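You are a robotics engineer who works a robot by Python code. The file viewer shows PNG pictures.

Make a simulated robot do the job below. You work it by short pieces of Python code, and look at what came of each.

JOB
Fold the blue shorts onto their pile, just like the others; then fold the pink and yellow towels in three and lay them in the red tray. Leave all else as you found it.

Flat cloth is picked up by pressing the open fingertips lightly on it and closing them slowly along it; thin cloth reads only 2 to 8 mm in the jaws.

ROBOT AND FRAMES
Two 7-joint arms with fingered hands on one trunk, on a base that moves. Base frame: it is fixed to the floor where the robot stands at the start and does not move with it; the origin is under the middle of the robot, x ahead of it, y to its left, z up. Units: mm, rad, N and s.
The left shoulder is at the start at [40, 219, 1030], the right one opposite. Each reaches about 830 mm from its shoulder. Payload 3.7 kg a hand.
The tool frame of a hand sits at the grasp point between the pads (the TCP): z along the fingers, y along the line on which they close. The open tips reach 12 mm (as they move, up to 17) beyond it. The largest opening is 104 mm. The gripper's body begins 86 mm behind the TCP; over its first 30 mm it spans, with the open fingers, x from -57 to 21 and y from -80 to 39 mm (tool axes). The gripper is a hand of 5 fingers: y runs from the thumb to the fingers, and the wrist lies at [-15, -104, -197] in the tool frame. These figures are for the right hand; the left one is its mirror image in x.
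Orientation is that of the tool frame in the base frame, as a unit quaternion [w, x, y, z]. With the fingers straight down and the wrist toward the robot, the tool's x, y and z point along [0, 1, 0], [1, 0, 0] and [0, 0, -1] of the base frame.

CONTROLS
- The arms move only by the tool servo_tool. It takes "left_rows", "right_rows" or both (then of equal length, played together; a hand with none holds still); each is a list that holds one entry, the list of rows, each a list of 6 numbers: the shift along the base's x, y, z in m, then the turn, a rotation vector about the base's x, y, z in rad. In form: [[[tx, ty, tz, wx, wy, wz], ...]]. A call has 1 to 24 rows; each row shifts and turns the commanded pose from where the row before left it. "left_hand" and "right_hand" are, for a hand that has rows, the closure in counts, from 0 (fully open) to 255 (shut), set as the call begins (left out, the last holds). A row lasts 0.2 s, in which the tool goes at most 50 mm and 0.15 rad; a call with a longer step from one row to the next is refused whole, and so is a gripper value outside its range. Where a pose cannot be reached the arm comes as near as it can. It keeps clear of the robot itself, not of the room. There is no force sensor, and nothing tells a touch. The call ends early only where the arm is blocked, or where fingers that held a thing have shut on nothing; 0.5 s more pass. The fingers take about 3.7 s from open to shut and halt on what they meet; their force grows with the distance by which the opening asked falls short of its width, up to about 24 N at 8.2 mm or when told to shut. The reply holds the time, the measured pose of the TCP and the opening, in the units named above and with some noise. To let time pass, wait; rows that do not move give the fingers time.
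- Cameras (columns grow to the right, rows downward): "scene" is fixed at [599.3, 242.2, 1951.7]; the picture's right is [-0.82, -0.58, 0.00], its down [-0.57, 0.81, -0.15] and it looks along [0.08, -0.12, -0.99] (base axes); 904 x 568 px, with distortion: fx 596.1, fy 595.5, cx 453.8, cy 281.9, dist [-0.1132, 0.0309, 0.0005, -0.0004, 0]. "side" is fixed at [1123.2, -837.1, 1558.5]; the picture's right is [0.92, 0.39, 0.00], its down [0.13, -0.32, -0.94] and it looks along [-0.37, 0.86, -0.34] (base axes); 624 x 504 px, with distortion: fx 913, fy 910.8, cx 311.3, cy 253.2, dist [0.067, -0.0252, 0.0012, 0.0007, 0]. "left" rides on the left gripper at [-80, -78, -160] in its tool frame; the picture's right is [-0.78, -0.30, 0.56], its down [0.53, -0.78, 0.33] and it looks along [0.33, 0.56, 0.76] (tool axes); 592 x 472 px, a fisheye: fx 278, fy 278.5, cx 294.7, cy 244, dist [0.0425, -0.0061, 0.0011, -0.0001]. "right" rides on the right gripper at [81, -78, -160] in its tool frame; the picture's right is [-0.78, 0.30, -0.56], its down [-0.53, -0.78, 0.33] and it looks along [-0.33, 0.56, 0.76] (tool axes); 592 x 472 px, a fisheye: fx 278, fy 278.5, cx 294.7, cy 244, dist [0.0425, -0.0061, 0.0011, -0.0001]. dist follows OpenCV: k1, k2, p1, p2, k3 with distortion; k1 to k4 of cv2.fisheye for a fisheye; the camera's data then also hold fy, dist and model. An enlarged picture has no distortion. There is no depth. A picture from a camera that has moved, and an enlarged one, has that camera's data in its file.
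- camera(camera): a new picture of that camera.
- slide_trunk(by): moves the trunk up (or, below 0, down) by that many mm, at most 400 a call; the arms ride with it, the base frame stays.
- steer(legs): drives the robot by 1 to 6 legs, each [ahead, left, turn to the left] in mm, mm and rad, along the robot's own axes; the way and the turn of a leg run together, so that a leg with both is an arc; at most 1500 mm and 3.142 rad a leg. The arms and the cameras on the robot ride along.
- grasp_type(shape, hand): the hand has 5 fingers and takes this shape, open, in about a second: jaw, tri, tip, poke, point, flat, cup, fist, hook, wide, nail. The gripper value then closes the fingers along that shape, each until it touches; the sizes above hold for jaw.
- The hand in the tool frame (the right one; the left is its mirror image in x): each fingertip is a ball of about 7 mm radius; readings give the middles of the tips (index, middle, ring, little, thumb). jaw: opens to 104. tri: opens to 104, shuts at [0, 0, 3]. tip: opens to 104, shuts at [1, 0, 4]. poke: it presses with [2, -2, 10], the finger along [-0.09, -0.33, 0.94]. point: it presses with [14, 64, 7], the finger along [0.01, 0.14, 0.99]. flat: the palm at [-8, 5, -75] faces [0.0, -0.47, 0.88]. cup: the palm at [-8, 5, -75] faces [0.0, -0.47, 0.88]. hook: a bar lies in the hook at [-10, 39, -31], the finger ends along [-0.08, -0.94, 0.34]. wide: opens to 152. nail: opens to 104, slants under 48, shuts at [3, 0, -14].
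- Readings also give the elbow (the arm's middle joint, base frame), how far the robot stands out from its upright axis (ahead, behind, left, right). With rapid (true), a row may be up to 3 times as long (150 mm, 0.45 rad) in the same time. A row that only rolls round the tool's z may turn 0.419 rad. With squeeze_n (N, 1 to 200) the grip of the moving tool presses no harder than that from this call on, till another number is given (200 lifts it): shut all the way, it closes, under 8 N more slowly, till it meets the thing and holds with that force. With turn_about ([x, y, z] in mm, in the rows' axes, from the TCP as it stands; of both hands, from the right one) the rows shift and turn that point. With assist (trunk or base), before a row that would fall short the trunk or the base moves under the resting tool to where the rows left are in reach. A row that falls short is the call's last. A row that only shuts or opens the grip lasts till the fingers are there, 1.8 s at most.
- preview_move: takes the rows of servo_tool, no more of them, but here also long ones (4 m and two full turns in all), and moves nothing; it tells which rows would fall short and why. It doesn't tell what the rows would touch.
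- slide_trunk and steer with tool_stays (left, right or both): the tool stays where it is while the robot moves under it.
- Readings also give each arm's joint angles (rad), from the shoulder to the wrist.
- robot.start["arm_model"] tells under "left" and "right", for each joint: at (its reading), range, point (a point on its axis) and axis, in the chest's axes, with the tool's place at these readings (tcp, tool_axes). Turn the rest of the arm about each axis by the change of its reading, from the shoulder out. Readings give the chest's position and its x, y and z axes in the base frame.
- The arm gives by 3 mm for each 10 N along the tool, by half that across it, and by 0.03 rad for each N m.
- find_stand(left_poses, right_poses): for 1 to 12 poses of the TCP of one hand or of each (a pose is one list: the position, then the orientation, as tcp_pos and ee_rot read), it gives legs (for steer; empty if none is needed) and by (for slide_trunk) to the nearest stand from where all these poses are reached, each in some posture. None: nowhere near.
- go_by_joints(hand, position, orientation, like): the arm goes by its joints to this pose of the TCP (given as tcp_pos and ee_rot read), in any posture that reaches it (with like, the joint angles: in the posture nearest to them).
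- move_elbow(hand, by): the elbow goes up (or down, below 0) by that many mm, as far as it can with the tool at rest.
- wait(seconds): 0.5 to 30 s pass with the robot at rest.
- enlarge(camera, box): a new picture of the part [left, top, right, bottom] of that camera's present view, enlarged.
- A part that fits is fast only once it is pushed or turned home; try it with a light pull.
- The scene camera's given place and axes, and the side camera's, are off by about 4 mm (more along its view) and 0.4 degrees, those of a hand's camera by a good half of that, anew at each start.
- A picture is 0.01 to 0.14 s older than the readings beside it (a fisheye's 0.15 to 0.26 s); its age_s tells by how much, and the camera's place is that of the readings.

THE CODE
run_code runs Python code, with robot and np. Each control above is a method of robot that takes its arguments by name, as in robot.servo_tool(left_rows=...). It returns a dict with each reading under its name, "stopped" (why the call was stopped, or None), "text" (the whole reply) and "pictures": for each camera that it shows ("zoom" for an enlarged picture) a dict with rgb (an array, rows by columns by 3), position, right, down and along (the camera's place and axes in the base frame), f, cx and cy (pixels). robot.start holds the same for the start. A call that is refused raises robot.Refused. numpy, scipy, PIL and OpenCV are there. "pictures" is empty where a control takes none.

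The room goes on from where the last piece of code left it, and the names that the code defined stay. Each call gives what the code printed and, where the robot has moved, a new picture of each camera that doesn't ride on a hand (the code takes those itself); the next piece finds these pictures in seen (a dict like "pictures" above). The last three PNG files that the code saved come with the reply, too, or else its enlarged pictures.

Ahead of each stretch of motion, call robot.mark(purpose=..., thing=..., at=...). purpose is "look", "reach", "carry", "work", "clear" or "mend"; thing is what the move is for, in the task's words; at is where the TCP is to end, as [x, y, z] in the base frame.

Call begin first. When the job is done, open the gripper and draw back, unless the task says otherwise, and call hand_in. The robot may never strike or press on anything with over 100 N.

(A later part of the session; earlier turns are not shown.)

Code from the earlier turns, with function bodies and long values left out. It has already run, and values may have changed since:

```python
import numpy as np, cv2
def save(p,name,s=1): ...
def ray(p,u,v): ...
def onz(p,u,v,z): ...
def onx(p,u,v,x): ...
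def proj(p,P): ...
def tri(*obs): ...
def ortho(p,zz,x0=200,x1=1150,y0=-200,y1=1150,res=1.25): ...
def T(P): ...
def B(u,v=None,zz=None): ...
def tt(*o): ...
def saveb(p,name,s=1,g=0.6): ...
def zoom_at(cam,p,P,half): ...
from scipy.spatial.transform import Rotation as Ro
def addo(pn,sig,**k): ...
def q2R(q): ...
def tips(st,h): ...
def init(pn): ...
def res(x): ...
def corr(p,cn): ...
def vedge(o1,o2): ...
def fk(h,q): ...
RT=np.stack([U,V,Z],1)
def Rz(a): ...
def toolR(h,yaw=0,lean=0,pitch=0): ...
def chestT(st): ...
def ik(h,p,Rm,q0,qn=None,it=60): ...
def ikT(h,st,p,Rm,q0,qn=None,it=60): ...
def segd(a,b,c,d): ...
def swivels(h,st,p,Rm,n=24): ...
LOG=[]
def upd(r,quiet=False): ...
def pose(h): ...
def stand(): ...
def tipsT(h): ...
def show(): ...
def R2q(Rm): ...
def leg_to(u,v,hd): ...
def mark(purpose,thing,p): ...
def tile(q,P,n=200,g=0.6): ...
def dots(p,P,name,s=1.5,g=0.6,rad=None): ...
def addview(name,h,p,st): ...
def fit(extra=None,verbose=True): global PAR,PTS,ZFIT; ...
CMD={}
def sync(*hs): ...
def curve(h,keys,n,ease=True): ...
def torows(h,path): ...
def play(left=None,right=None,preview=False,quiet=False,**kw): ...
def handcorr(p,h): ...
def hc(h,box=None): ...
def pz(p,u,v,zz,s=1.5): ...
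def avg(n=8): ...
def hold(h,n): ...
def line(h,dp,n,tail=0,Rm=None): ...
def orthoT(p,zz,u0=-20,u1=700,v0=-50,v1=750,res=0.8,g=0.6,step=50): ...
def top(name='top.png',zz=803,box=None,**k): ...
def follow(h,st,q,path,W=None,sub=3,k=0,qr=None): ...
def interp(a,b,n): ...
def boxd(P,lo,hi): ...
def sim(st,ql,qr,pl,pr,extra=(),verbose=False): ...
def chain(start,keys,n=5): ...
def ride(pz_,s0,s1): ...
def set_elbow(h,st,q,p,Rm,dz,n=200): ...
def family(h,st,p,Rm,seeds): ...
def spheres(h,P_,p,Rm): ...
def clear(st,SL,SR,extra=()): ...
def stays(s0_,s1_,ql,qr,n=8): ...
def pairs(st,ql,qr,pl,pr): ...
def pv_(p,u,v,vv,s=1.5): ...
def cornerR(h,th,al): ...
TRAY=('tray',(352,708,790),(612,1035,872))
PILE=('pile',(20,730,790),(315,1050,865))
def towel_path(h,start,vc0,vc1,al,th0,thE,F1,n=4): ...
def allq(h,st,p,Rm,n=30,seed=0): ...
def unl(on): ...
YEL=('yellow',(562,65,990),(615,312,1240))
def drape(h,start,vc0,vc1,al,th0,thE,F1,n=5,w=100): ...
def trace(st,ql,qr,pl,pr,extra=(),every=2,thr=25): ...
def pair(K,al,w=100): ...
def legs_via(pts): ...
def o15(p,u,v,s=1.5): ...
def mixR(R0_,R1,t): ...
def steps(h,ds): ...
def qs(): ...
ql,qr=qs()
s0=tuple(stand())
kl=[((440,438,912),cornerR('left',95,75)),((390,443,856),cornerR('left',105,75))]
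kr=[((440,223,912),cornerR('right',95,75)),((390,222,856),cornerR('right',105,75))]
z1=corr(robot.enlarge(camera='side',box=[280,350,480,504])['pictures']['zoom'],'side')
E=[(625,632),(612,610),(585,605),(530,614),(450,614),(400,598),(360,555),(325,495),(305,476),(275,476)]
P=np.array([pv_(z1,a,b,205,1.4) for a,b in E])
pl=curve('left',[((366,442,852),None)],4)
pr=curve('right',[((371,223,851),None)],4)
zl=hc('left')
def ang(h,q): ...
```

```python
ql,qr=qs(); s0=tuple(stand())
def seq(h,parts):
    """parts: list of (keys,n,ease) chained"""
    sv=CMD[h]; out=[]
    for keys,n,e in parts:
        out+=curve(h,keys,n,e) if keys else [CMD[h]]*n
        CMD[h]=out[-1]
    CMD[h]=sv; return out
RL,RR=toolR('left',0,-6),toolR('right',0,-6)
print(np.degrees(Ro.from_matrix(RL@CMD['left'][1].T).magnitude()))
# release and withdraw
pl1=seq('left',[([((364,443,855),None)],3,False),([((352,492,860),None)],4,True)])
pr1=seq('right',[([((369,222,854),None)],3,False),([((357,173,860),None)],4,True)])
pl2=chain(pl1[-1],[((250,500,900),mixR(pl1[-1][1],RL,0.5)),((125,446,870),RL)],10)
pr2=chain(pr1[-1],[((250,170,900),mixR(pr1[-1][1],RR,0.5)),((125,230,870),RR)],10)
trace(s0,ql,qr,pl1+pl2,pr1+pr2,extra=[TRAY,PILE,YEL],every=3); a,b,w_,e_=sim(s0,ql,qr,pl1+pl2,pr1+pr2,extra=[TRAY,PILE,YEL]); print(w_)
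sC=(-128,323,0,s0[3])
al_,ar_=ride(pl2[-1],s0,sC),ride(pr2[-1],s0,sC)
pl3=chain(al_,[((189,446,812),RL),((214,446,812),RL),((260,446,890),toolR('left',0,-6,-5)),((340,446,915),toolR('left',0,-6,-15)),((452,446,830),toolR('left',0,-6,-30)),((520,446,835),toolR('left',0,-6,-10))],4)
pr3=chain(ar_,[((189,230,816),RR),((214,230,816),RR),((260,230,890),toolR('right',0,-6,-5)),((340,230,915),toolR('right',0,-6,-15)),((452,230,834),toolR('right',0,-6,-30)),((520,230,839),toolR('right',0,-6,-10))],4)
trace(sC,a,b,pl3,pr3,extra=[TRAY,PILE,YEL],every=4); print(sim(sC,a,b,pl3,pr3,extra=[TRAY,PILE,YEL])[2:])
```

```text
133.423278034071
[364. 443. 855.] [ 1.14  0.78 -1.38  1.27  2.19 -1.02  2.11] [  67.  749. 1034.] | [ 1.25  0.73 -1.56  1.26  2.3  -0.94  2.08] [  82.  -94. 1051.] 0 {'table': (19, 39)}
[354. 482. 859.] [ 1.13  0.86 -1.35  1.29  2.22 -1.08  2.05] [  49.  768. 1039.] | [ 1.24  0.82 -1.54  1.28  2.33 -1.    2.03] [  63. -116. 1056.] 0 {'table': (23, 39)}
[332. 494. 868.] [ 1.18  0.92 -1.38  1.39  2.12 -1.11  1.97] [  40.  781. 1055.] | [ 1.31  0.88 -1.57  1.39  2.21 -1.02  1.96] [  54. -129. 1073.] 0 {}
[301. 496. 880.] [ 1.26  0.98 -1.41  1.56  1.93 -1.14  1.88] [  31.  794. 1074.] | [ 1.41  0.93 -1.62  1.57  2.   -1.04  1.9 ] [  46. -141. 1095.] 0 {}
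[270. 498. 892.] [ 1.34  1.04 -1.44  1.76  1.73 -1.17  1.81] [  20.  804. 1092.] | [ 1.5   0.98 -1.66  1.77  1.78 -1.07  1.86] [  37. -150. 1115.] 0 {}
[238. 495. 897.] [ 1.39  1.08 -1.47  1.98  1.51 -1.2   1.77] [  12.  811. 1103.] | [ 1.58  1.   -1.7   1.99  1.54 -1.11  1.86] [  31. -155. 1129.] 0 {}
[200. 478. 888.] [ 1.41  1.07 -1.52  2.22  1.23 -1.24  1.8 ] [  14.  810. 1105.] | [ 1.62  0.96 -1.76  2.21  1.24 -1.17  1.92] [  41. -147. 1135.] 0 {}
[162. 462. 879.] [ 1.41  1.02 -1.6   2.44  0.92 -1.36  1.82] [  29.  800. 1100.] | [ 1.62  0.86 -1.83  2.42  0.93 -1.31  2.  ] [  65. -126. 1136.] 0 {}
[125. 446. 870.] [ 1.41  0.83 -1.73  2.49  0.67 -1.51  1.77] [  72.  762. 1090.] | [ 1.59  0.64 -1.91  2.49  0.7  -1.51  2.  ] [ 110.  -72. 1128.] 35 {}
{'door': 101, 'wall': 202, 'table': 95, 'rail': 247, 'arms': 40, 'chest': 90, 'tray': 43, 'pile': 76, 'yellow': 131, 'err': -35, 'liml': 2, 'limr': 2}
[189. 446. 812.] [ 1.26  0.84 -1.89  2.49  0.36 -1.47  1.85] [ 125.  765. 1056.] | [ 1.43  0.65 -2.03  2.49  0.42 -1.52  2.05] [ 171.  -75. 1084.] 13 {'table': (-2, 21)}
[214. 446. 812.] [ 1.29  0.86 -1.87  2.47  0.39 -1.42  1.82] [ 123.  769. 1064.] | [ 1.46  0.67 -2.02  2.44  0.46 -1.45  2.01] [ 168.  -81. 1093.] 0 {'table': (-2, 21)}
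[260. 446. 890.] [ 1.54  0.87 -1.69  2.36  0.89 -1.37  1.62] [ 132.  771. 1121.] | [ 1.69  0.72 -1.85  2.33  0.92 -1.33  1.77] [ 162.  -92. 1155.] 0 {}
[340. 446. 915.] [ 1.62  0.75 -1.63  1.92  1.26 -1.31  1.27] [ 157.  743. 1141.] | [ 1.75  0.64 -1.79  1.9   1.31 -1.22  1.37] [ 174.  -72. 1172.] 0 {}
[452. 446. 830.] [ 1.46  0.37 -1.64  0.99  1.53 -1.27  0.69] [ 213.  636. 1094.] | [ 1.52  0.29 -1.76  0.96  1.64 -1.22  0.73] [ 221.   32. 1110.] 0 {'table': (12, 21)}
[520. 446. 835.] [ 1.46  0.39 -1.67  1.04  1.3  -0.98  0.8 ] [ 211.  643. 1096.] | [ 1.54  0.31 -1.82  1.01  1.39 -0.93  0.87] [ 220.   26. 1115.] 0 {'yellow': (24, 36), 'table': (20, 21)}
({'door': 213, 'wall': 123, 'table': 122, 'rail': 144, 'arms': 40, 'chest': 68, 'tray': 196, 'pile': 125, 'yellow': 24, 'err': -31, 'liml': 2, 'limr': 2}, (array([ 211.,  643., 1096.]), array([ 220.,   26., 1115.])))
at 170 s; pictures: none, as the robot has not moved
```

```python
pl2=chain(pl1[-1],[((275,495,895),mixR(pl1[-1][1],RL,0.5)),((189,446,850),RL)],10)
pr2=chain(pr1[-1],[((275,175,895),mixR(pr1[-1][1],RR,0.5)),((189,230,854),RR)],10)
a,b,w_,e_=sim(s0,ql,qr,pl1+pl2,pr1+pr2,extra=[TRAY,PILE,YEL]); print(w_,a.round(2),b.round(2))
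for pt in(-15,-22,-30):
    pl3=chain(pl2[-1],[((189,446,812),RL),((214,446,812),RL),((260,446,890),toolR('left',0,-6,-5)),((340,446,915),toolR('left',0,-6,pt/2)),((450,446,830),toolR('left',0,-6,pt)),((515,446,835),toolR('left',0,-6,0))],4)
    pr3=chain(pr2[-1],[((189,230,816),RR),((214,230,816),RR),((260,230,890),toolR('right',0,-6,-5)),((340,230,915),toolR('right',0,-6,pt/2)),((450,230,834),toolR('right',0,-6,pt)),((515,230,839),toolR('right',0,-6,0))],4)
    print(pt); trace(s0,a,b,pl3,pr3,extra=[TRAY,PILE,YEL],every=4)
```

```text
{'door': 125, 'wall': 215, 'table': 95, 'rail': 236, 'arms': 40, 'chest': 131, 'tray': 43, 'pile': 76, 'yellow': 131, 'err': 0, 'liml': 12, 'limr': 15} [ 1.38  0.87 -1.74  2.4   0.6  -1.38  1.7 ] [ 1.6   0.7  -1.95  2.36  0.65 -1.35  1.89]
-15
[189. 446. 812.] [ 1.3   0.86 -1.8   2.34  0.47 -1.33  1.72] [  60.  768. 1066.] | [ 1.51  0.68 -2.    2.31  0.53 -1.32  1.93] [ 102.  -83. 1106.] 0 {'table': (-2, 21)}
[214. 446. 812.] [ 1.32  0.84 -1.78  2.26  0.52 -1.28  1.68] [  64.  764. 1070.] | [ 1.53  0.67 -1.99  2.23  0.57 -1.26  1.88] [ 103.  -81. 1110.] 0 {'table': (-2, 21)}
[260. 446. 890.] [ 1.53  0.82 -1.66  2.12  0.95 -1.28  1.45] [  78.  758. 1120.] | [ 1.73  0.67 -1.88  2.09  0.99 -1.18  1.61] [ 102.  -81. 1164.] 0 {}
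[340. 446. 915.] [ 1.59  0.69 -1.62  1.76  1.15 -1.22  1.2 ] [ 103.  728. 1134.] | [ 1.75  0.58 -1.84  1.73  1.22 -1.1   1.31] [ 117.  -55. 1174.] 0 {}
[450. 446. 830.] [ 1.44  0.34 -1.61  0.93  1.36 -1.06  0.7 ] [ 149.  628. 1089.] | [ 1.52  0.25 -1.8   0.89  1.5  -1.    0.75] [ 156.   42. 1110.] 0 {'table': (14, 21)}
[515. 446. 835.] [ 1.42  0.29 -1.63  0.81  1.2  -0.81  0.73] [ 152.  611. 1082.] | [ 1.49  0.19 -1.83  0.76  1.35 -0.75  0.79] [ 158.   60. 1101.] 0 {'table': (21, 21)}
-22
[189. 446. 812.] [ 1.3   0.86 -1.8   2.34  0.47 -1.33  1.72] [  60.  768. 1066.] | [ 1.51  0.68 -2.    2.31  0.53 -1.32  1.93] [ 102.  -83. 1106.] 0 {'table': (-2, 21)}
[214. 446. 812.] [ 1.32  0.84 -1.78  2.26  0.52 -1.28  1.68] [  64.  764. 1070.] | [ 1.53  0.67 -1.99  2.23  0.57 -1.26  1.88] [ 103.  -81. 1110.] 0 {'table': (-2, 21)}
[260. 446. 890.] [ 1.53  0.82 -1.66  2.12  0.95 -1.28  1.45] [  78.  758. 1120.] | [ 1.73  0.67 -1.88  2.09  0.99 -1.18  1.61] [ 102.  -81. 1164.] 0 {}
[340. 446. 915.] [ 1.59  0.67 -1.61  1.7   1.22 -1.24  1.14] [ 107.  722. 1135.] | [ 1.75  0.56 -1.83  1.67  1.31 -1.12  1.24] [ 120.  -50. 1175.] 0 {}
[450. 446. 830.] [ 1.44  0.23 -1.59  0.68  1.48 -1.17  0.52] [ 157.  592. 1088.] | [ 1.5   0.13 -1.76  0.62  1.64 -1.12  0.55] [ 161.   79. 1102.] 0 {'table': (13, 21)}
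[515. 446. 835.] [ 1.43  0.29 -1.66  0.81  1.22 -0.8   0.73] [ 153.  611. 1084.] | [ 1.51  0.19 -1.86  0.76  1.38 -0.74  0.79] [ 159.   61. 1104.] 0 {'table': (21, 21)}
-30
[189. 446. 812.] [ 1.3   0.86 -1.8   2.34  0.47 -1.33  1.72] [  60.  768. 1066.] | [ 1.51  0.68 -2.    2.31  0.53 -1.32  1.93] [ 102.  -83. 1106.] 0 {'table': (-2, 21)}
[214. 446. 812.] [ 1.32  0.84 -1.78  2.26  0.52 -1.28  1.68] [  64.  764. 1070.] | [ 1.53  0.67 -1.99  2.23  0.57 -1.26  1.88] [ 103.  -81. 1110.] 0 {'table': (-2, 21)}
[260. 446. 890.] [ 1.53  0.82 -1.66  2.12  0.95 -1.28  1.45] [  78.  758. 1120.] | [ 1.73  0.67 -1.88  2.09  0.99 -1.18  1.61] [ 102.  -81. 1164.] 0 {}
[340. 446. 915.] [ 1.6   0.65 -1.61  1.63  1.31 -1.27  1.08] [ 112.  715. 1137.] | [ 1.75  0.54 -1.82  1.6   1.41 -1.15  1.17] [ 124.  -43. 1175.] 0 {}
[450. 446. 830.] [ 1.44 -0.04 -1.55  0.12  1.6  -1.3   0.21] [ 160.  509. 1089.] | [ 1.48  0.01 -1.74  0.34  1.74 -1.26  0.38] [ 161.  119. 1096.] 12 {'table': (12, 21)}
[515. 446. 835.] [ 1.41 -0.06 -1.58  0.08  1.56 -0.81  0.17] [ 157.  501. 1079.] | [ 1.53  0.18 -1.92  0.76  1.42 -0.72  0.8 ] [ 159.   63. 1109.] 31 {'table': (21, 21)}
at 170 s; pictures: none, as the robot has not moved
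```

```python
mark('clear','pink towel',(352,492,860))
pl1=seq('left',[([((363,443,855),None)],4,False),([((348,490,860),None)],4,True)])
pr1=seq('right',[([((367,222,854),None)],4,False),([((352,175,860),None)],4,True)])
r=play(pl1,pr1,left_hand=195,right_hand=195)
top(u0=100,u1=620,v0=120,v1=540,res=0.6,zz=808,box=[200,250,560,560])
zl=hc('left'); saveb(zl,'zl.png',1.5,0.7)
```

```text
t 172.3 stand [-1.9430e+02  3.2300e+02 -2.0000e-01  1.1298e+03]
  left tcp [348.1 491.  859.9] w 24.8 elbow [  41.  775. 1044.] q [ 1.14  0.89 -1.38  1.31  2.24 -1.07  2.04]
  right tcp [352.  175.7 860.3] w 25.2 elbow [  52. -120. 1057.] q [ 1.23  0.85 -1.52  1.3   2.32 -1.01  2.03]
    left off cmd [ 0.1  1.  -0.1] [ 0.1 -0.1 -0. ]
    right off cmd [-0.   0.7  0.3] [-0.   0.1 -0.2]
at 172 s; pictures: scene, side, top.png, zl.png
```

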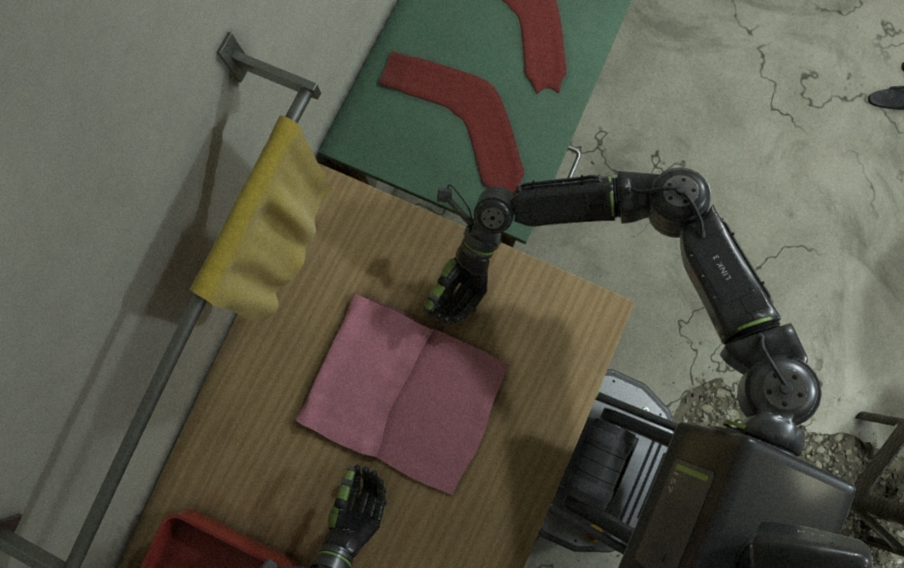

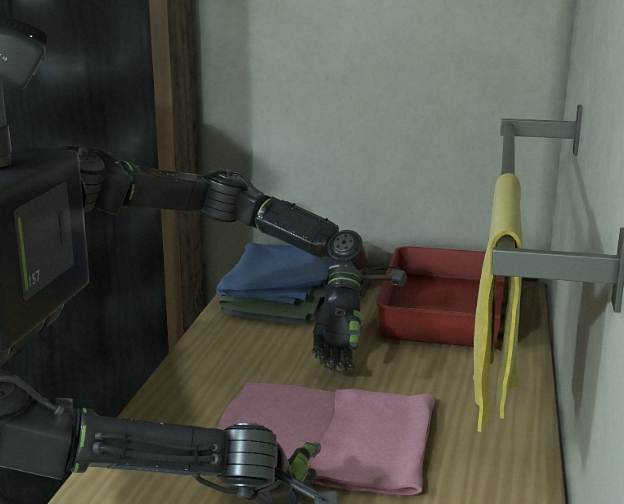

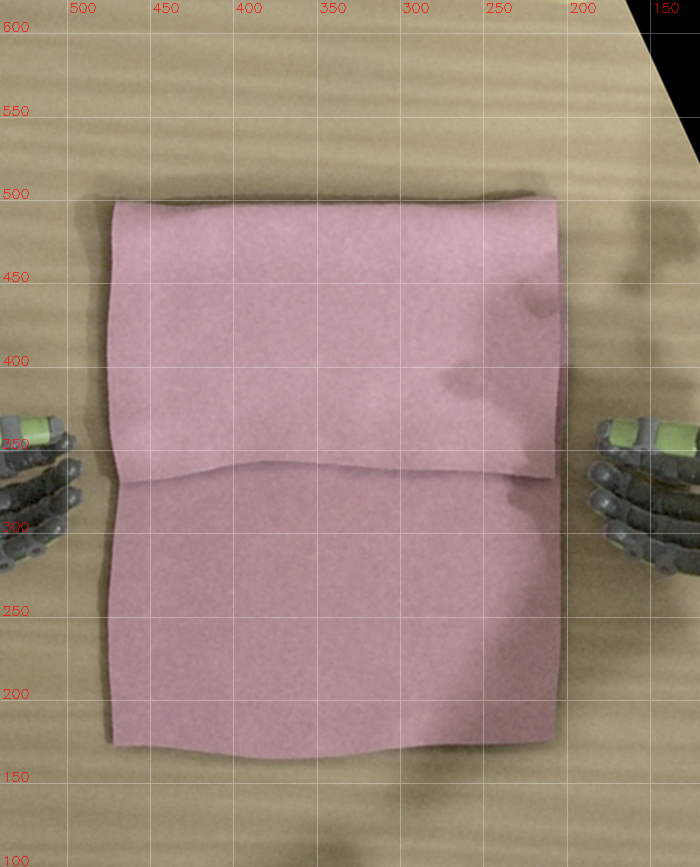

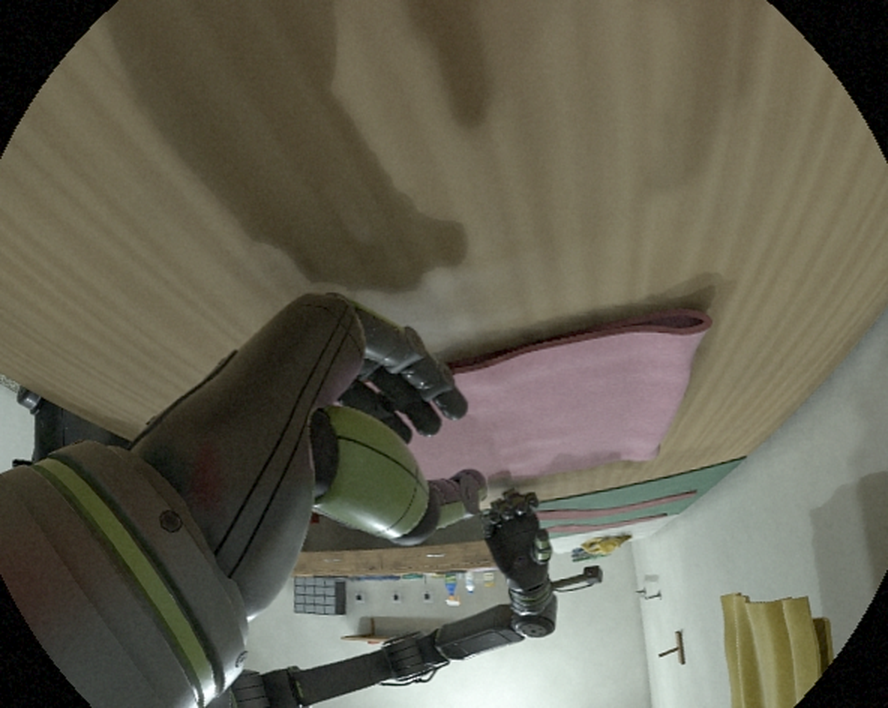

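```python
ql,qr=qs(); s0=tuple(stand())
RL,RR=toolR('left',0,-5,5),toolR('right',0,-5,5)
pl=curve('left',[((270,490,890),mixR(CMD['left'][1],RL,0.5)),((187,444,832),RL)],22,ease=False)
pr=curve('right',[((270,180,892),mixR(CMD['right'][1],RR,0.5)),((190,231,836),RR)],22,ease=False)
print(sim(s0,ql,qr,pl,pr,extra=[TRAY,PILE,YEL])[2:])
trace(s0,ql,qr,pl,pr,extra=[TRAY,PILE,YEL],every=4)
rp=play(pl,pr,preview=True)
if 'every row is in reach' in rp['text']:
    mark('reach','pink towel',(188,231,813))
    r=play(pl,pr,left_hand=128,right_hand=128)
    print(tipsT('left').round(1)); print(tipsT('right').round(1))
    top(u0=100,u1=400,v0=140,v1=540,res=0.5,zz=815,box=[340,280,600,560])
    zl=hc('left',[200,190,420,410]); zr=hc('right',[170,190,390,410])
    saveb(zl,'zl.png',1,0.7); saveb(zr,'zr.png',1,0.7)
```

```text
({'door': 119, 'wall': 212, 'table': 116, 'rail': 237, 'arms': 32, 'chest': 112, 'tray': 65, 'pile': 92, 'yellow': 140, 'err': 0, 'liml': 10, 'limr': 14}, (array([  66.,  764., 1074.]), array([ 106.,  -78., 1111.])))
[320. 490. 880.] [ 1.26  0.94 -1.43  1.48  2.01 -1.12  1.94] [  40.  786. 1072.] | [ 1.37  0.9  -1.59  1.49  2.07 -1.04  1.96] [  53. -134. 1088.] 0 {}
[292. 490. 889.] [ 1.36  0.99 -1.48  1.69  1.75 -1.14  1.86] [  35.  794. 1092.] | [ 1.49  0.93 -1.65  1.7   1.79 -1.06  1.91] [  49. -140. 1112.] 0 {}
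[263. 489. 889.] [ 1.43  1.02 -1.53  1.92  1.46 -1.17  1.8 ] [  28.  801. 1105.] | [ 1.58  0.94 -1.71  1.92  1.49 -1.09  1.88] [  46. -143. 1129.] 0 {}
[233. 478. 876.] [ 1.44  1.01 -1.6   2.16  1.1  -1.21  1.79] [  31.  799. 1107.] | [ 1.61  0.9  -1.79  2.15  1.12 -1.15  1.92] [  57. -134. 1135.] 0 {}
[202. 456. 849.] [ 1.39  0.92 -1.74  2.35  0.64 -1.32  1.8 ] [  51.  781. 1091.] | [ 1.58  0.76 -1.91  2.32  0.69 -1.31  1.96] [  86. -104. 1125.] 0 {}
every row is in reach
left fingertips at the last pose, as now bent (base frame): [[504.0, 401.0, 830.0], [500.0, 417.0, 829.0], [498.0, 433.0, 832.0], [496.0, 449.0, 842.0], [463.0, 399.0, 827.0]]
right fingertips at the last pose, as now bent (base frame): [[546.0, 205.0, 834.0], [550.0, 188.0, 833.0], [553.0, 172.0, 836.0], [557.0, 157.0, 846.0], [509.0, 191.0, 832.0]]
t 177.3 stand [-1.9430e+02  3.2300e+02 -2.0000e-01  1.1303e+03]
  left tcp [187.2 444.4 832.2] w 50.8 elbow [  63.  765. 1075.] q [ 1.34  0.83 -1.83  2.4   0.4  -1.42  1.78]
  right tcp [190.1 232.  836.6] w 51.2 elbow [ 100.  -78. 1114.] q [ 1.54  0.67 -2.    2.37  0.47 -1.4   1.96]
    left off cmd [0.2 0.4 0.2] [-0.1  0.2  0.1]
    right off cmd [0.1 1.  0.6] [ 0.2  0.1 -0.1]
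[[220.8 438.6 831.7]
 [220.1 454.9 829.9]
 [219.1 471.3 831.4]
 [220.7 488.  844.7]
 [153.4 443.4 826.6]]
[[223.3 237.9 835.7]
 [222.7 221.  834.7]
 [222.5 204.9 837.1]
 [225.9 189.  848.2]
 [156.6 232.3 830.8]]
at 177 s; pictures: scene, side, top.png, zl.png, zr.png
```

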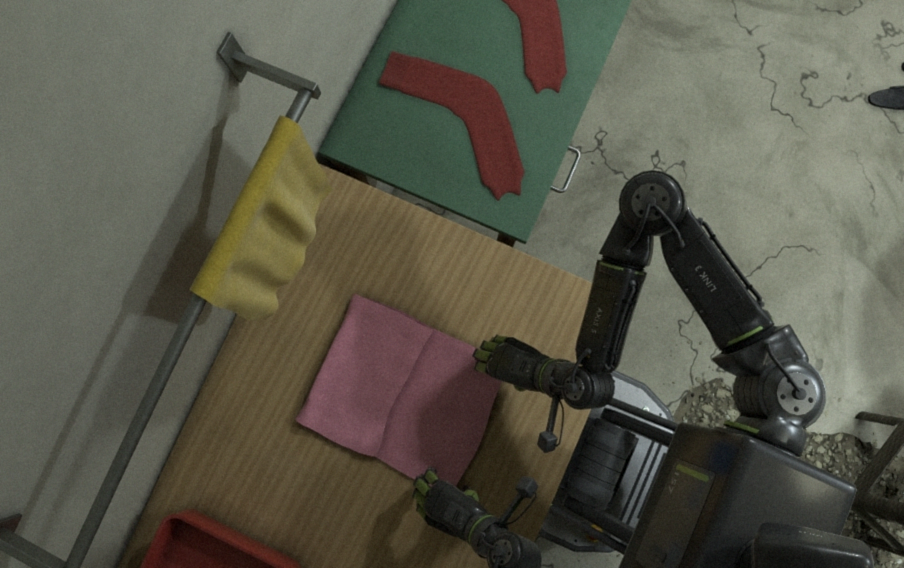

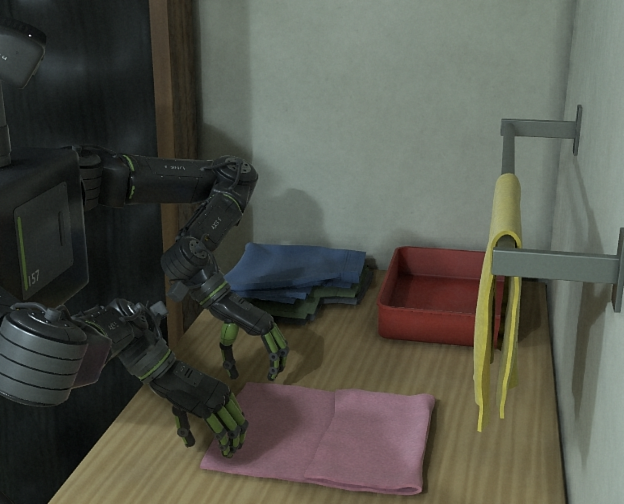

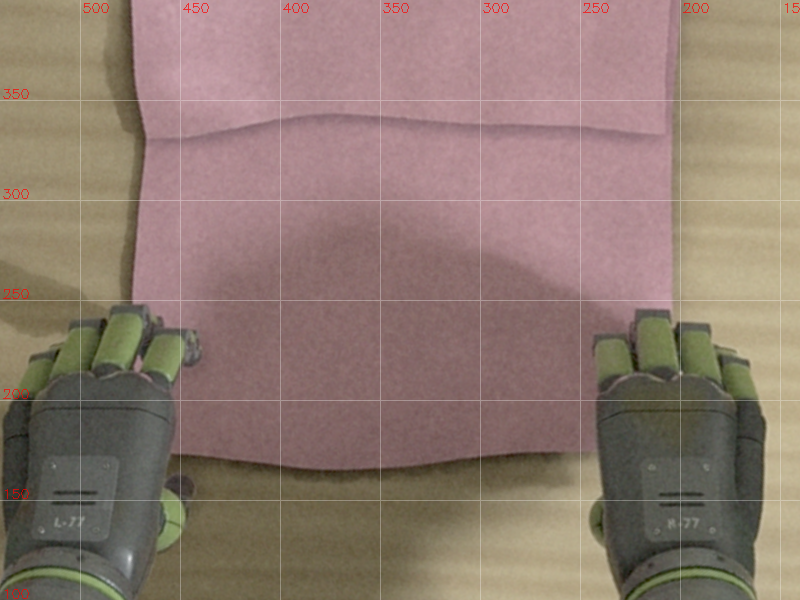

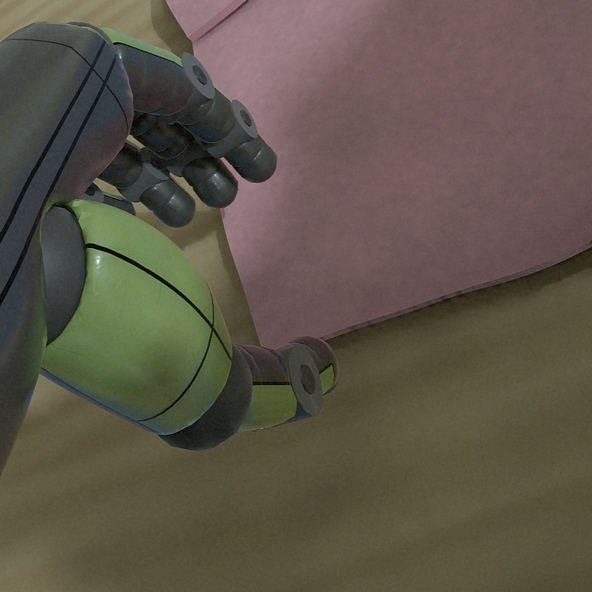

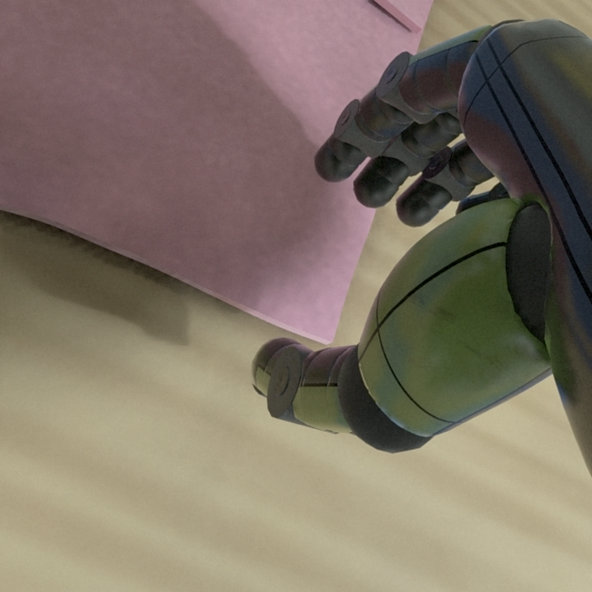

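```python
pl=curve('left',[((183,442,809),None)],4); pr=curve('right',[((187,232,813.5),None)],4)
r=play(pl,pr)
print(tipsT('left').round(1)); print(tipsT('right').round(1))
zl=hc('left',[200,190,420,410]); zr=hc('right',[170,190,390,410])
saveb(zl,'zl.png',1,0.6); saveb(zr,'zr.png',1,0.6)
z1=corr(robot.enlarge(camera='side',box=[160,350,320,490])['pictures']['zoom'],'side'); saveb(z1,'z1.png',1.4,0.6)
```

```text
t 178.6 stand [-1.9430e+02  3.2300e+02 -2.0000e-01  1.1302e+03]
  left tcp [182.9 442.2 811.4] w 50.8 elbow [  63.  761. 1061.] q [ 1.29  0.82 -1.85  2.38  0.33 -1.4   1.8 ]
  right tcp [187.2 233.2 816.5] w 51.2 elbow [ 102.  -74. 1103.] q [ 1.5   0.65 -2.04  2.34  0.41 -1.39  1.99]
    left off cmd [-0.1  0.2  2.4] [-0.2  0.3  0.1]
    right off cmd [0.2 1.2 3. ] [ 0.3  0.2 -0.1]
[[216.5 436.4 810.9]
 [215.8 452.7 809. ]
 [214.8 469.1 810.5]
 [216.5 485.8 823.8]
 [150.3 442.  806.2]]
[[220.4 239.1 815.5]
 [219.9 222.2 814.5]
 [219.7 206.1 816.9]
 [223.1 190.1 828. ]
 [153.8 232.6 811.1]]
at 179 s; pictures: scene, side, zl.png, zr.png, z1.png
```

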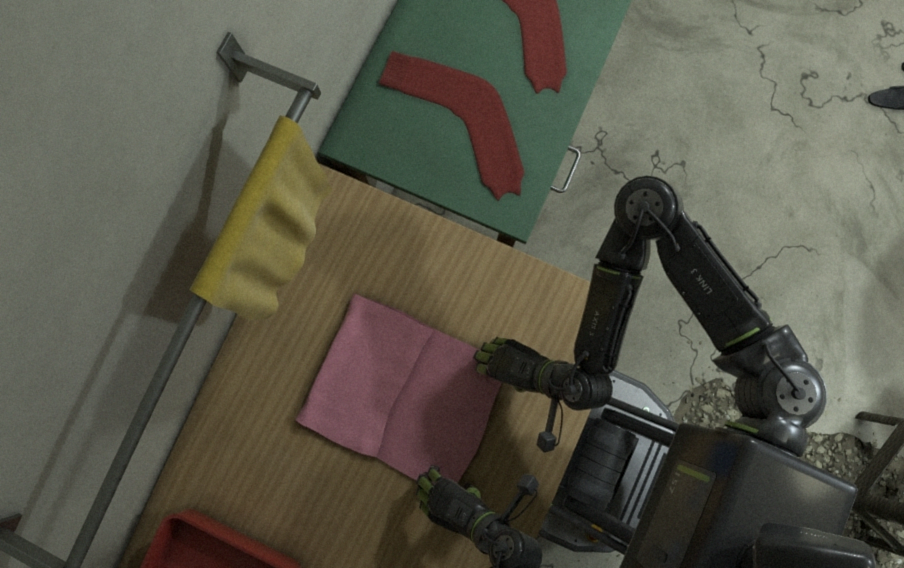

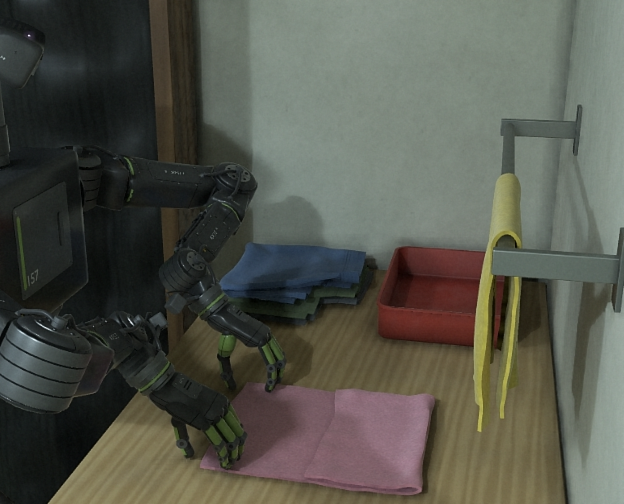

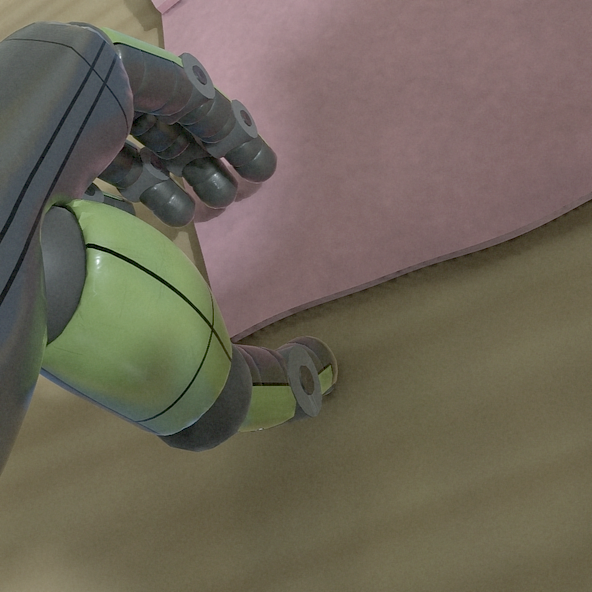

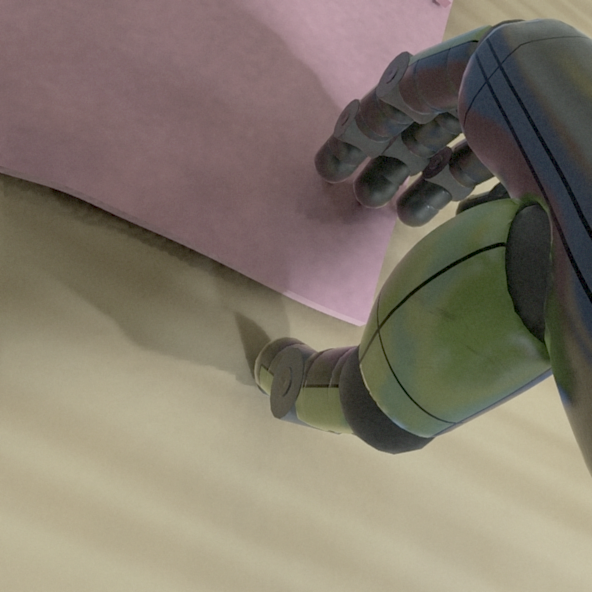

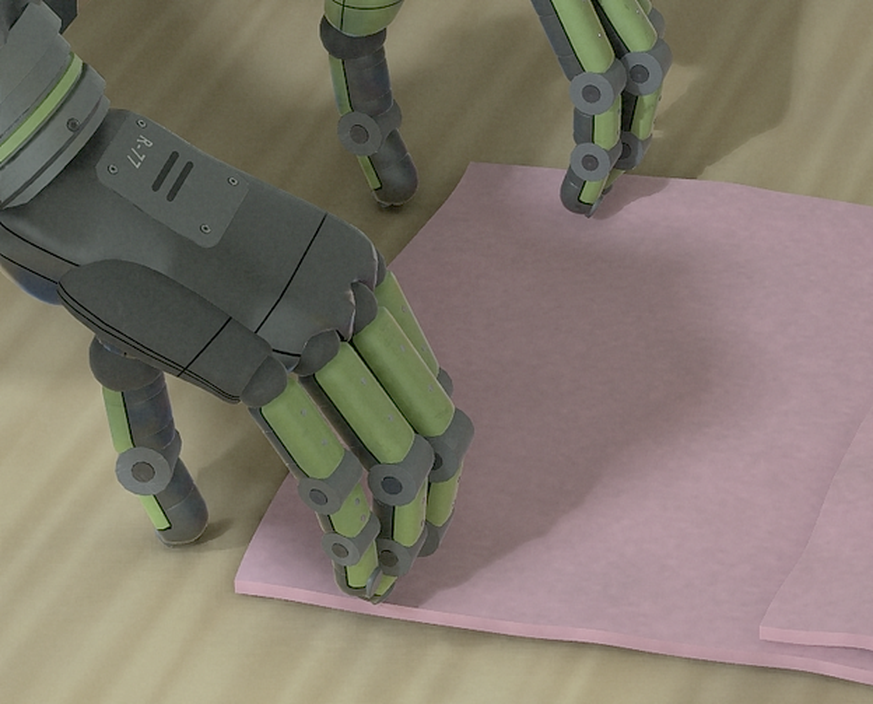

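```python
pl=line('left',(24,0,0),9,tail=2); pr=line('right',(24,0,0.3),9,tail=2)
r=play(pl,pr,left_hand=255,right_hand=255)
print(tipsT('left').round(1)); print(tipsT('right').round(1))
zl=hc('left',[200,190,420,410]); zr=hc('right',[170,190,390,410])
saveb(zl,'zl.png',1,0.6); saveb(zr,'zr.png',1,0.6)
z1=corr(robot.enlarge(camera='side',box=[160,350,320,490])['pictures']['zoom'],'side'); saveb(z1,'z1.png',1.4,0.6)
```

```text
t 181.3 stand [-1.9420e+02  3.2310e+02 -2.0000e-01  1.1303e+03]
  left tcp [208.  443.2 811.3] w 2.2 elbow [  67.  759. 1067.] q [ 1.31  0.81 -1.85  2.3   0.36 -1.35  1.77]
  right tcp [212.9 232.8 816.8] w 8.4 elbow [ 102.  -74. 1106.] q [ 1.51  0.65 -2.02  2.26  0.44 -1.33  1.94]
    left off cmd [1.  1.2 2.3] [ 0.2 -0.3  0.2]
    right off cmd [1.9 0.8 3. ] [ 0.1 -0.  -0.1]
[[207.3 438.6 808.4]
 [209.  452.3 807.9]
 [207.6 469.6 809.5]
 [208.7 485.8 819.3]
 [190.7 441.7 807.9]]
[[209.8 239.2 815. ]
 [215.5 221.5 813.5]
 [211.7 205.8 814. ]
 [214.7 188.3 825.2]
 [183.4 233.7 811.5]]
at 182 s; pictures: scene, side, zl.png, zr.png, z1.png
```

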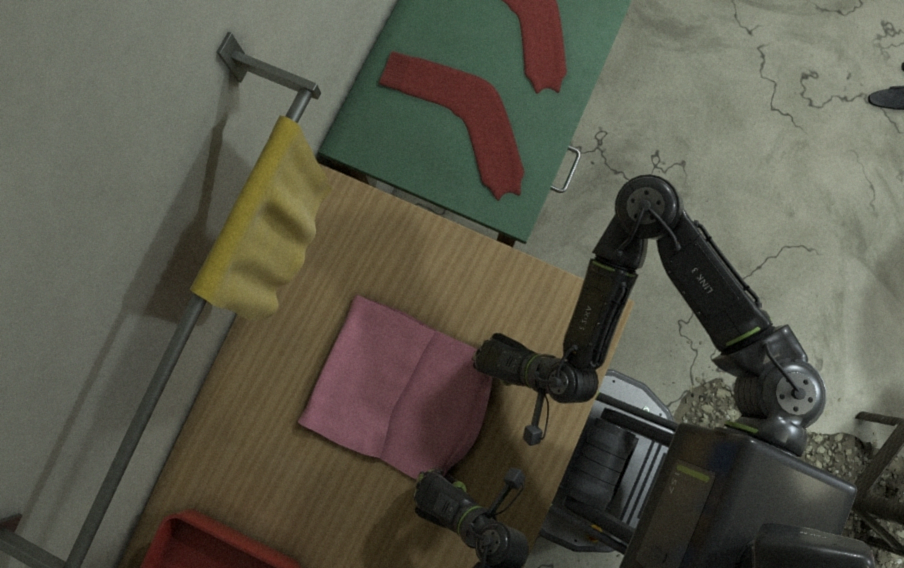

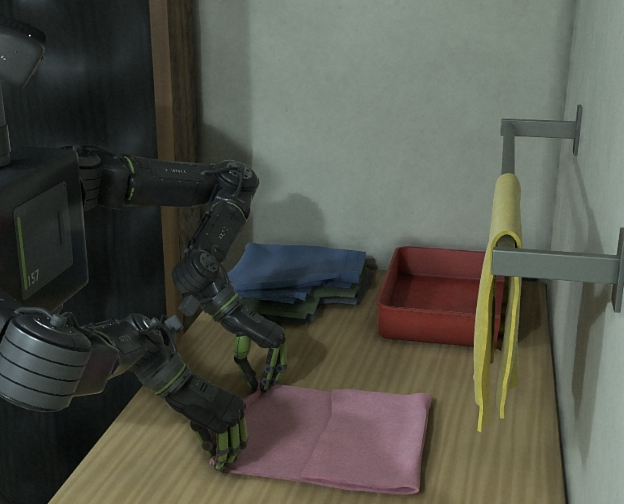

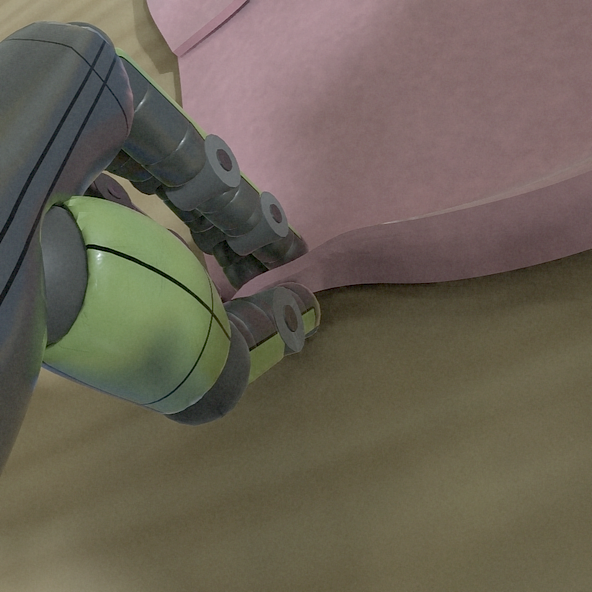

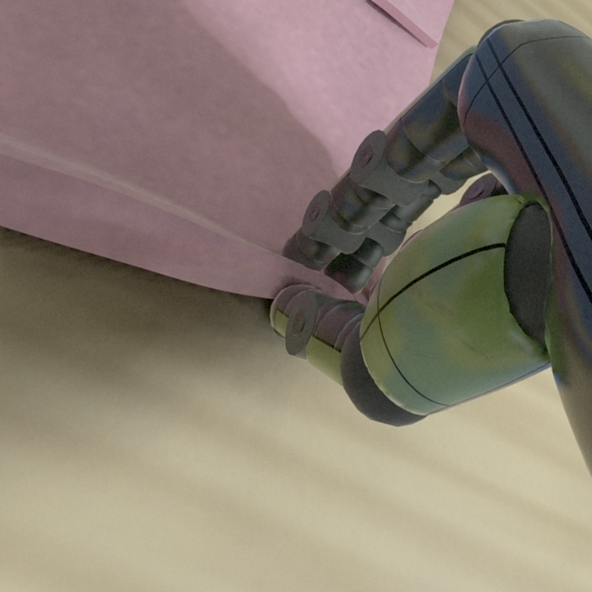

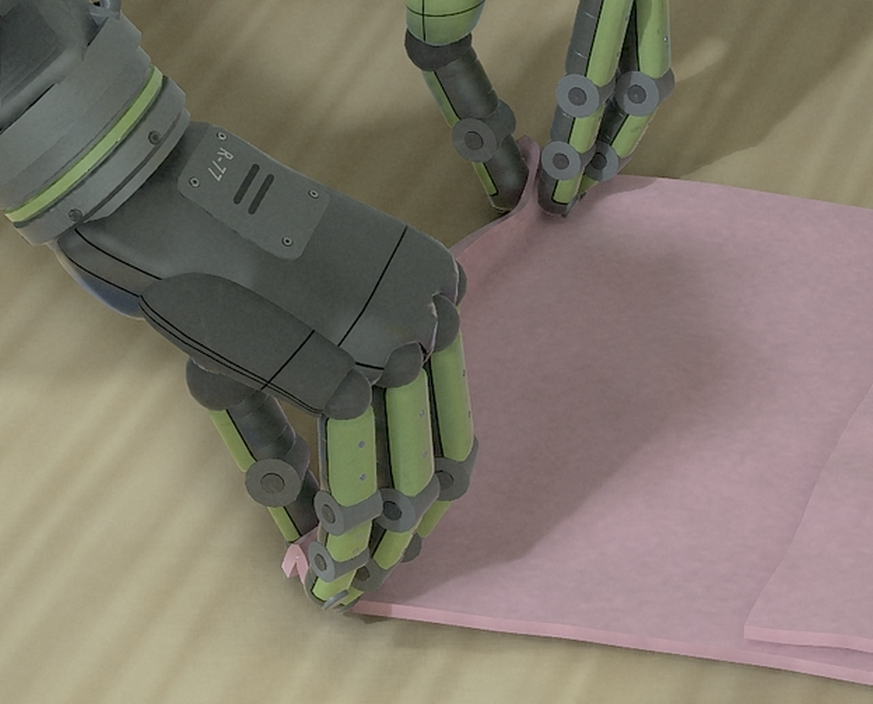

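```python
ql,qr=qs(); s0=tuple(stand())
def both(f): return f('left'),f('right')
VV={'left':443,'right':231}; DZ={'left':0,'right':4.5}
def fk2(h):
    v_=VV[h]; d=DZ[h]
    return seq(h,[([((206,v_,815+d),None)],2,False),([((222,v_,850+d),toolR(h,0,-5,3)),((258,v_,888+d),toolR(h,0,-5,0)),((325,v_,912+d),toolR(h,0,-5,-8)),((392,v_,887+d),toolR(h,0,-5,-15)),((430,v_,838+d),toolR(h,0,-5,-20))],18,True)])
pl,pr=both(fk2)
print(sim(s0,ql,qr,pl,pr,extra=[TRAY,PILE,YEL])[2:])
rp=play(pl,pr,preview=True)
if 'every row is in reach' in rp['text']:
    mark('work','pink towel',(432,231,835))
    r=play(pl,pr)
    print(tipsT('left').round(1)); print(tipsT('right').round(1))
    top(u0=250,u1=560,v0=140,v1=540,res=0.5,zz=815,box=[250,250,520,520])
    z1=corr(robot.enlarge(camera='side',box=[280,360,460,504])['pictures']['zoom'],'side'); saveb(z1,'z1.png',1.4,0.6)
    zl=hc('left',[150,170,420,440]); saveb(zl,'zl.png',1,0.6)
```

```text
({'door': 177, 'wall': 201, 'table': 115, 'rail': 182, 'arms': 30, 'chest': 131, 'tray': 202, 'pile': 136, 'yellow': 87, 'err': 0, 'liml': 19, 'limr': 22}, (array([ 151.,  627., 1098.]), array([ 157.,   42., 1116.])))
every row is in reach
left fingertips at the last pose, as now bent (base frame): [[722.0, 442.0, 836.0], [719.0, 457.0, 834.0], [715.0, 475.0, 836.0], [719.0, 492.0, 845.0], [706.0, 444.0, 842.0]]
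right fingertips at the last pose, as now bent (base frame): [[760.0, 246.0, 842.0], [763.0, 232.0, 840.0], [767.0, 214.0, 841.0], [777.0, 198.0, 849.0], [746.0, 238.0, 847.0]]
t 186.4 stand [-1.9430e+02  3.2300e+02 -2.0000e-01  1.1329e+03]
  left tcp [430.4 443.6 837.8] w 0.0 elbow [ 146.  628. 1097.] q [ 1.45  0.34 -1.6   0.94  1.4  -1.16  0.69]
  right tcp [430.9 231.8 841.5] w 0.0 elbow [ 152.   45. 1115.] q [ 1.52  0.25 -1.76  0.89  1.52 -1.1   0.72]
    left off cmd [ 0.4  0.6 -0.2] [-0.1 -0.2 -0.2]
    right off cmd [ 0.9  0.8 -1. ] [ 0.2  0.2 -0.4]
[[428.8 437.  835.8]
 [427.3 455.2 833.9]
 [429.5 470.1 836.2]
 [434.7 486.3 844.6]
 [414.4 442.4 841.2]]
[[428.8 239.6 841. ]
 [427.4 223.8 838.4]
 [428.4 204.8 839.4]
 [435.8 187.3 848.2]
 [413.2 232.5 845.7]]
at 186 s; pictures: scene, side, top.png, z1.png, zl.png
```

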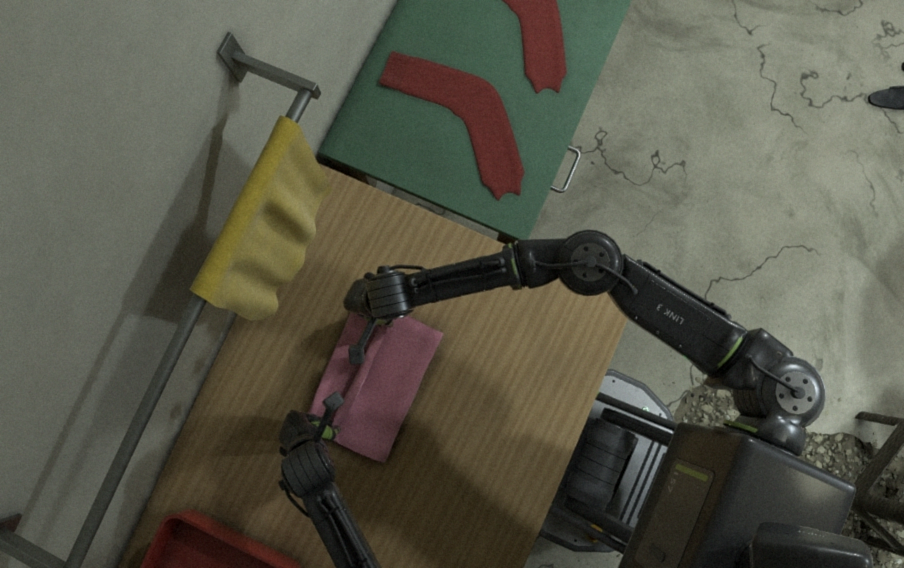

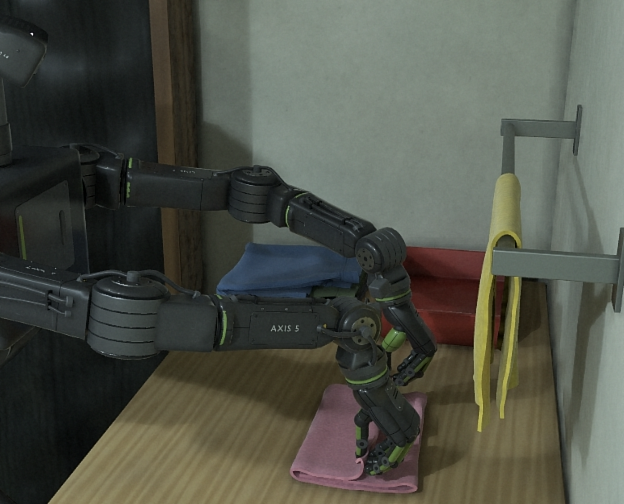

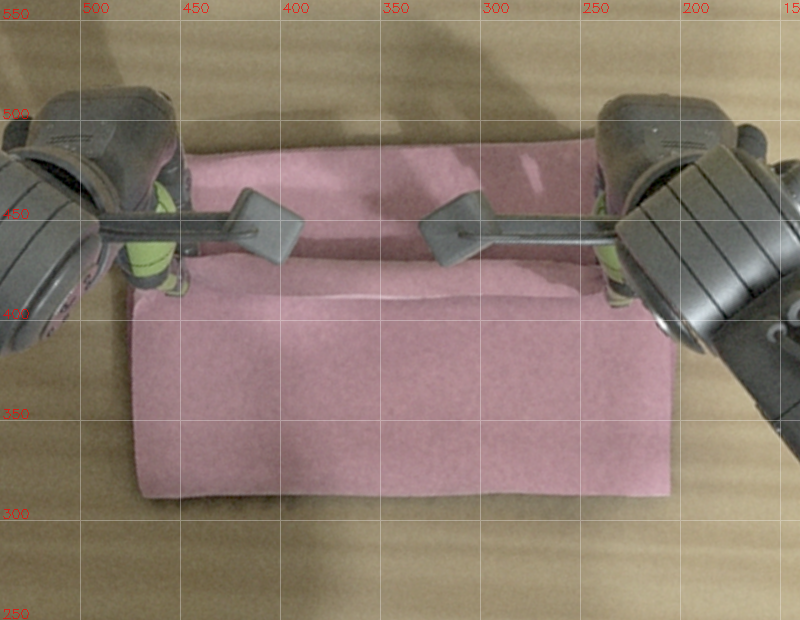

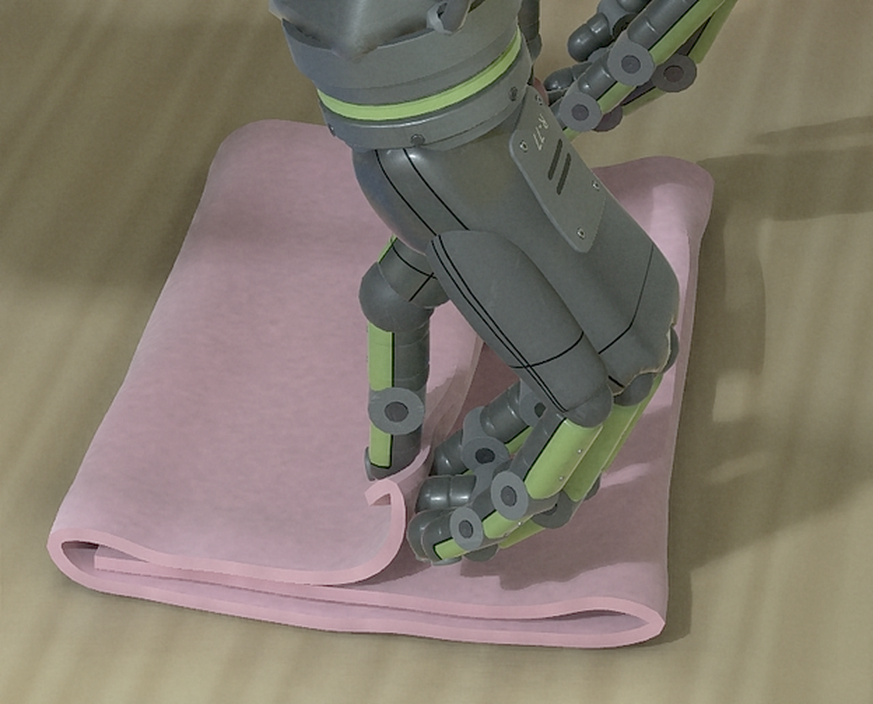

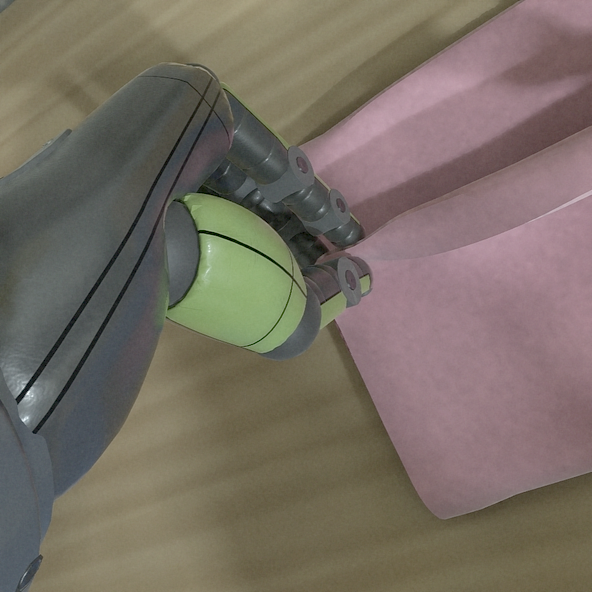

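```python
ql,qr=qs(); s0=tuple(stand())
pl,pr=both(lambda h:curve(h,[((442,VV[h],832+DZ[h]),None)],3,False))
r=play(pl,pr,quiet=True)
def fk3(h):
    v_=VV[h]; d=DZ[h]
    return seq(h,[([((446,v_,832+d),toolR(h,0,-5,-18))],2,False),([((462,v_,832+d),toolR(h,0,-5,-10)),((490,v_,830+d),toolR(h,0,-5,2)),((520,v_,831+d),toolR(h,0,-5,8))],9,False),([((522,v_,850+d),None),((500,v_,880+d),toolR(h,0,-5,8))],4,False)])
pl,pr=both(fk3)
print(sim(s0,ql,qr,pl,pr,extra=[TRAY,PILE,YEL])[2:])
rp=play(pl,pr,preview=True)
if 'every row is in reach' in rp['text']:
    mark('clear','pink towel',(500,231,884))
    r=play(pl,pr,left_hand=178,right_hand=178)
    top(u0=250,u1=560,v0=140,v1=540,res=0.5,zz=815,box=[250,250,520,520])
    z1=corr(robot.enlarge(camera='side',box=[280,360,460,504])['pictures']['zoom'],'side'); saveb(z1,'z1.png',1.4,0.6)
    zl=hc('left'); saveb(zl,'zl.png',1.5,0.6)
```

```text
({'door': 289, 'wall': 134, 'table': 130, 'rail': 178, 'arms': 31, 'chest': 163, 'tray': 202, 'pile': 171, 'yellow': 40, 'err': 0, 'liml': 69, 'limr': 61}, (array([ 142.,  654., 1106.]), array([ 151.,   16., 1134.])))
every row is in reach
left fingertips at the last pose, as now bent (base frame): [[791.0, 456.0, 878.0], [787.0, 473.0, 876.0], [785.0, 488.0, 878.0], [783.0, 504.0, 889.0], [776.0, 458.0, 876.0]]
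right fingertips at the last pose, as now bent (base frame): [[829.0, 260.0, 883.0], [832.0, 245.0, 880.0], [837.0, 228.0, 882.0], [841.0, 211.0, 893.0], [815.0, 252.0, 880.0]]
t 191.6 stand [-1.9430e+02  3.2300e+02 -2.0000e-01  1.1313e+03]
  left tcp [500.4 443.5 880.6] w 32.4 elbow [ 139.  654. 1110.] q [ 1.51  0.42 -1.7   1.15  0.97 -0.83  1.04]
  right tcp [501.1 231.4 884.8] w 32.2 elbow [ 146.   19. 1139.] q [ 1.61  0.33 -1.9   1.12  1.06 -0.76  1.16]
    left off cmd [0.4 0.5 0.6] [0.1 0.2 0. ]
    right off cmd [1.1 0.4 0.3] [ 0.  -0.1 -0.1]
at 192 s; pictures: scene, side, top.png, z1.png, zl.png
```

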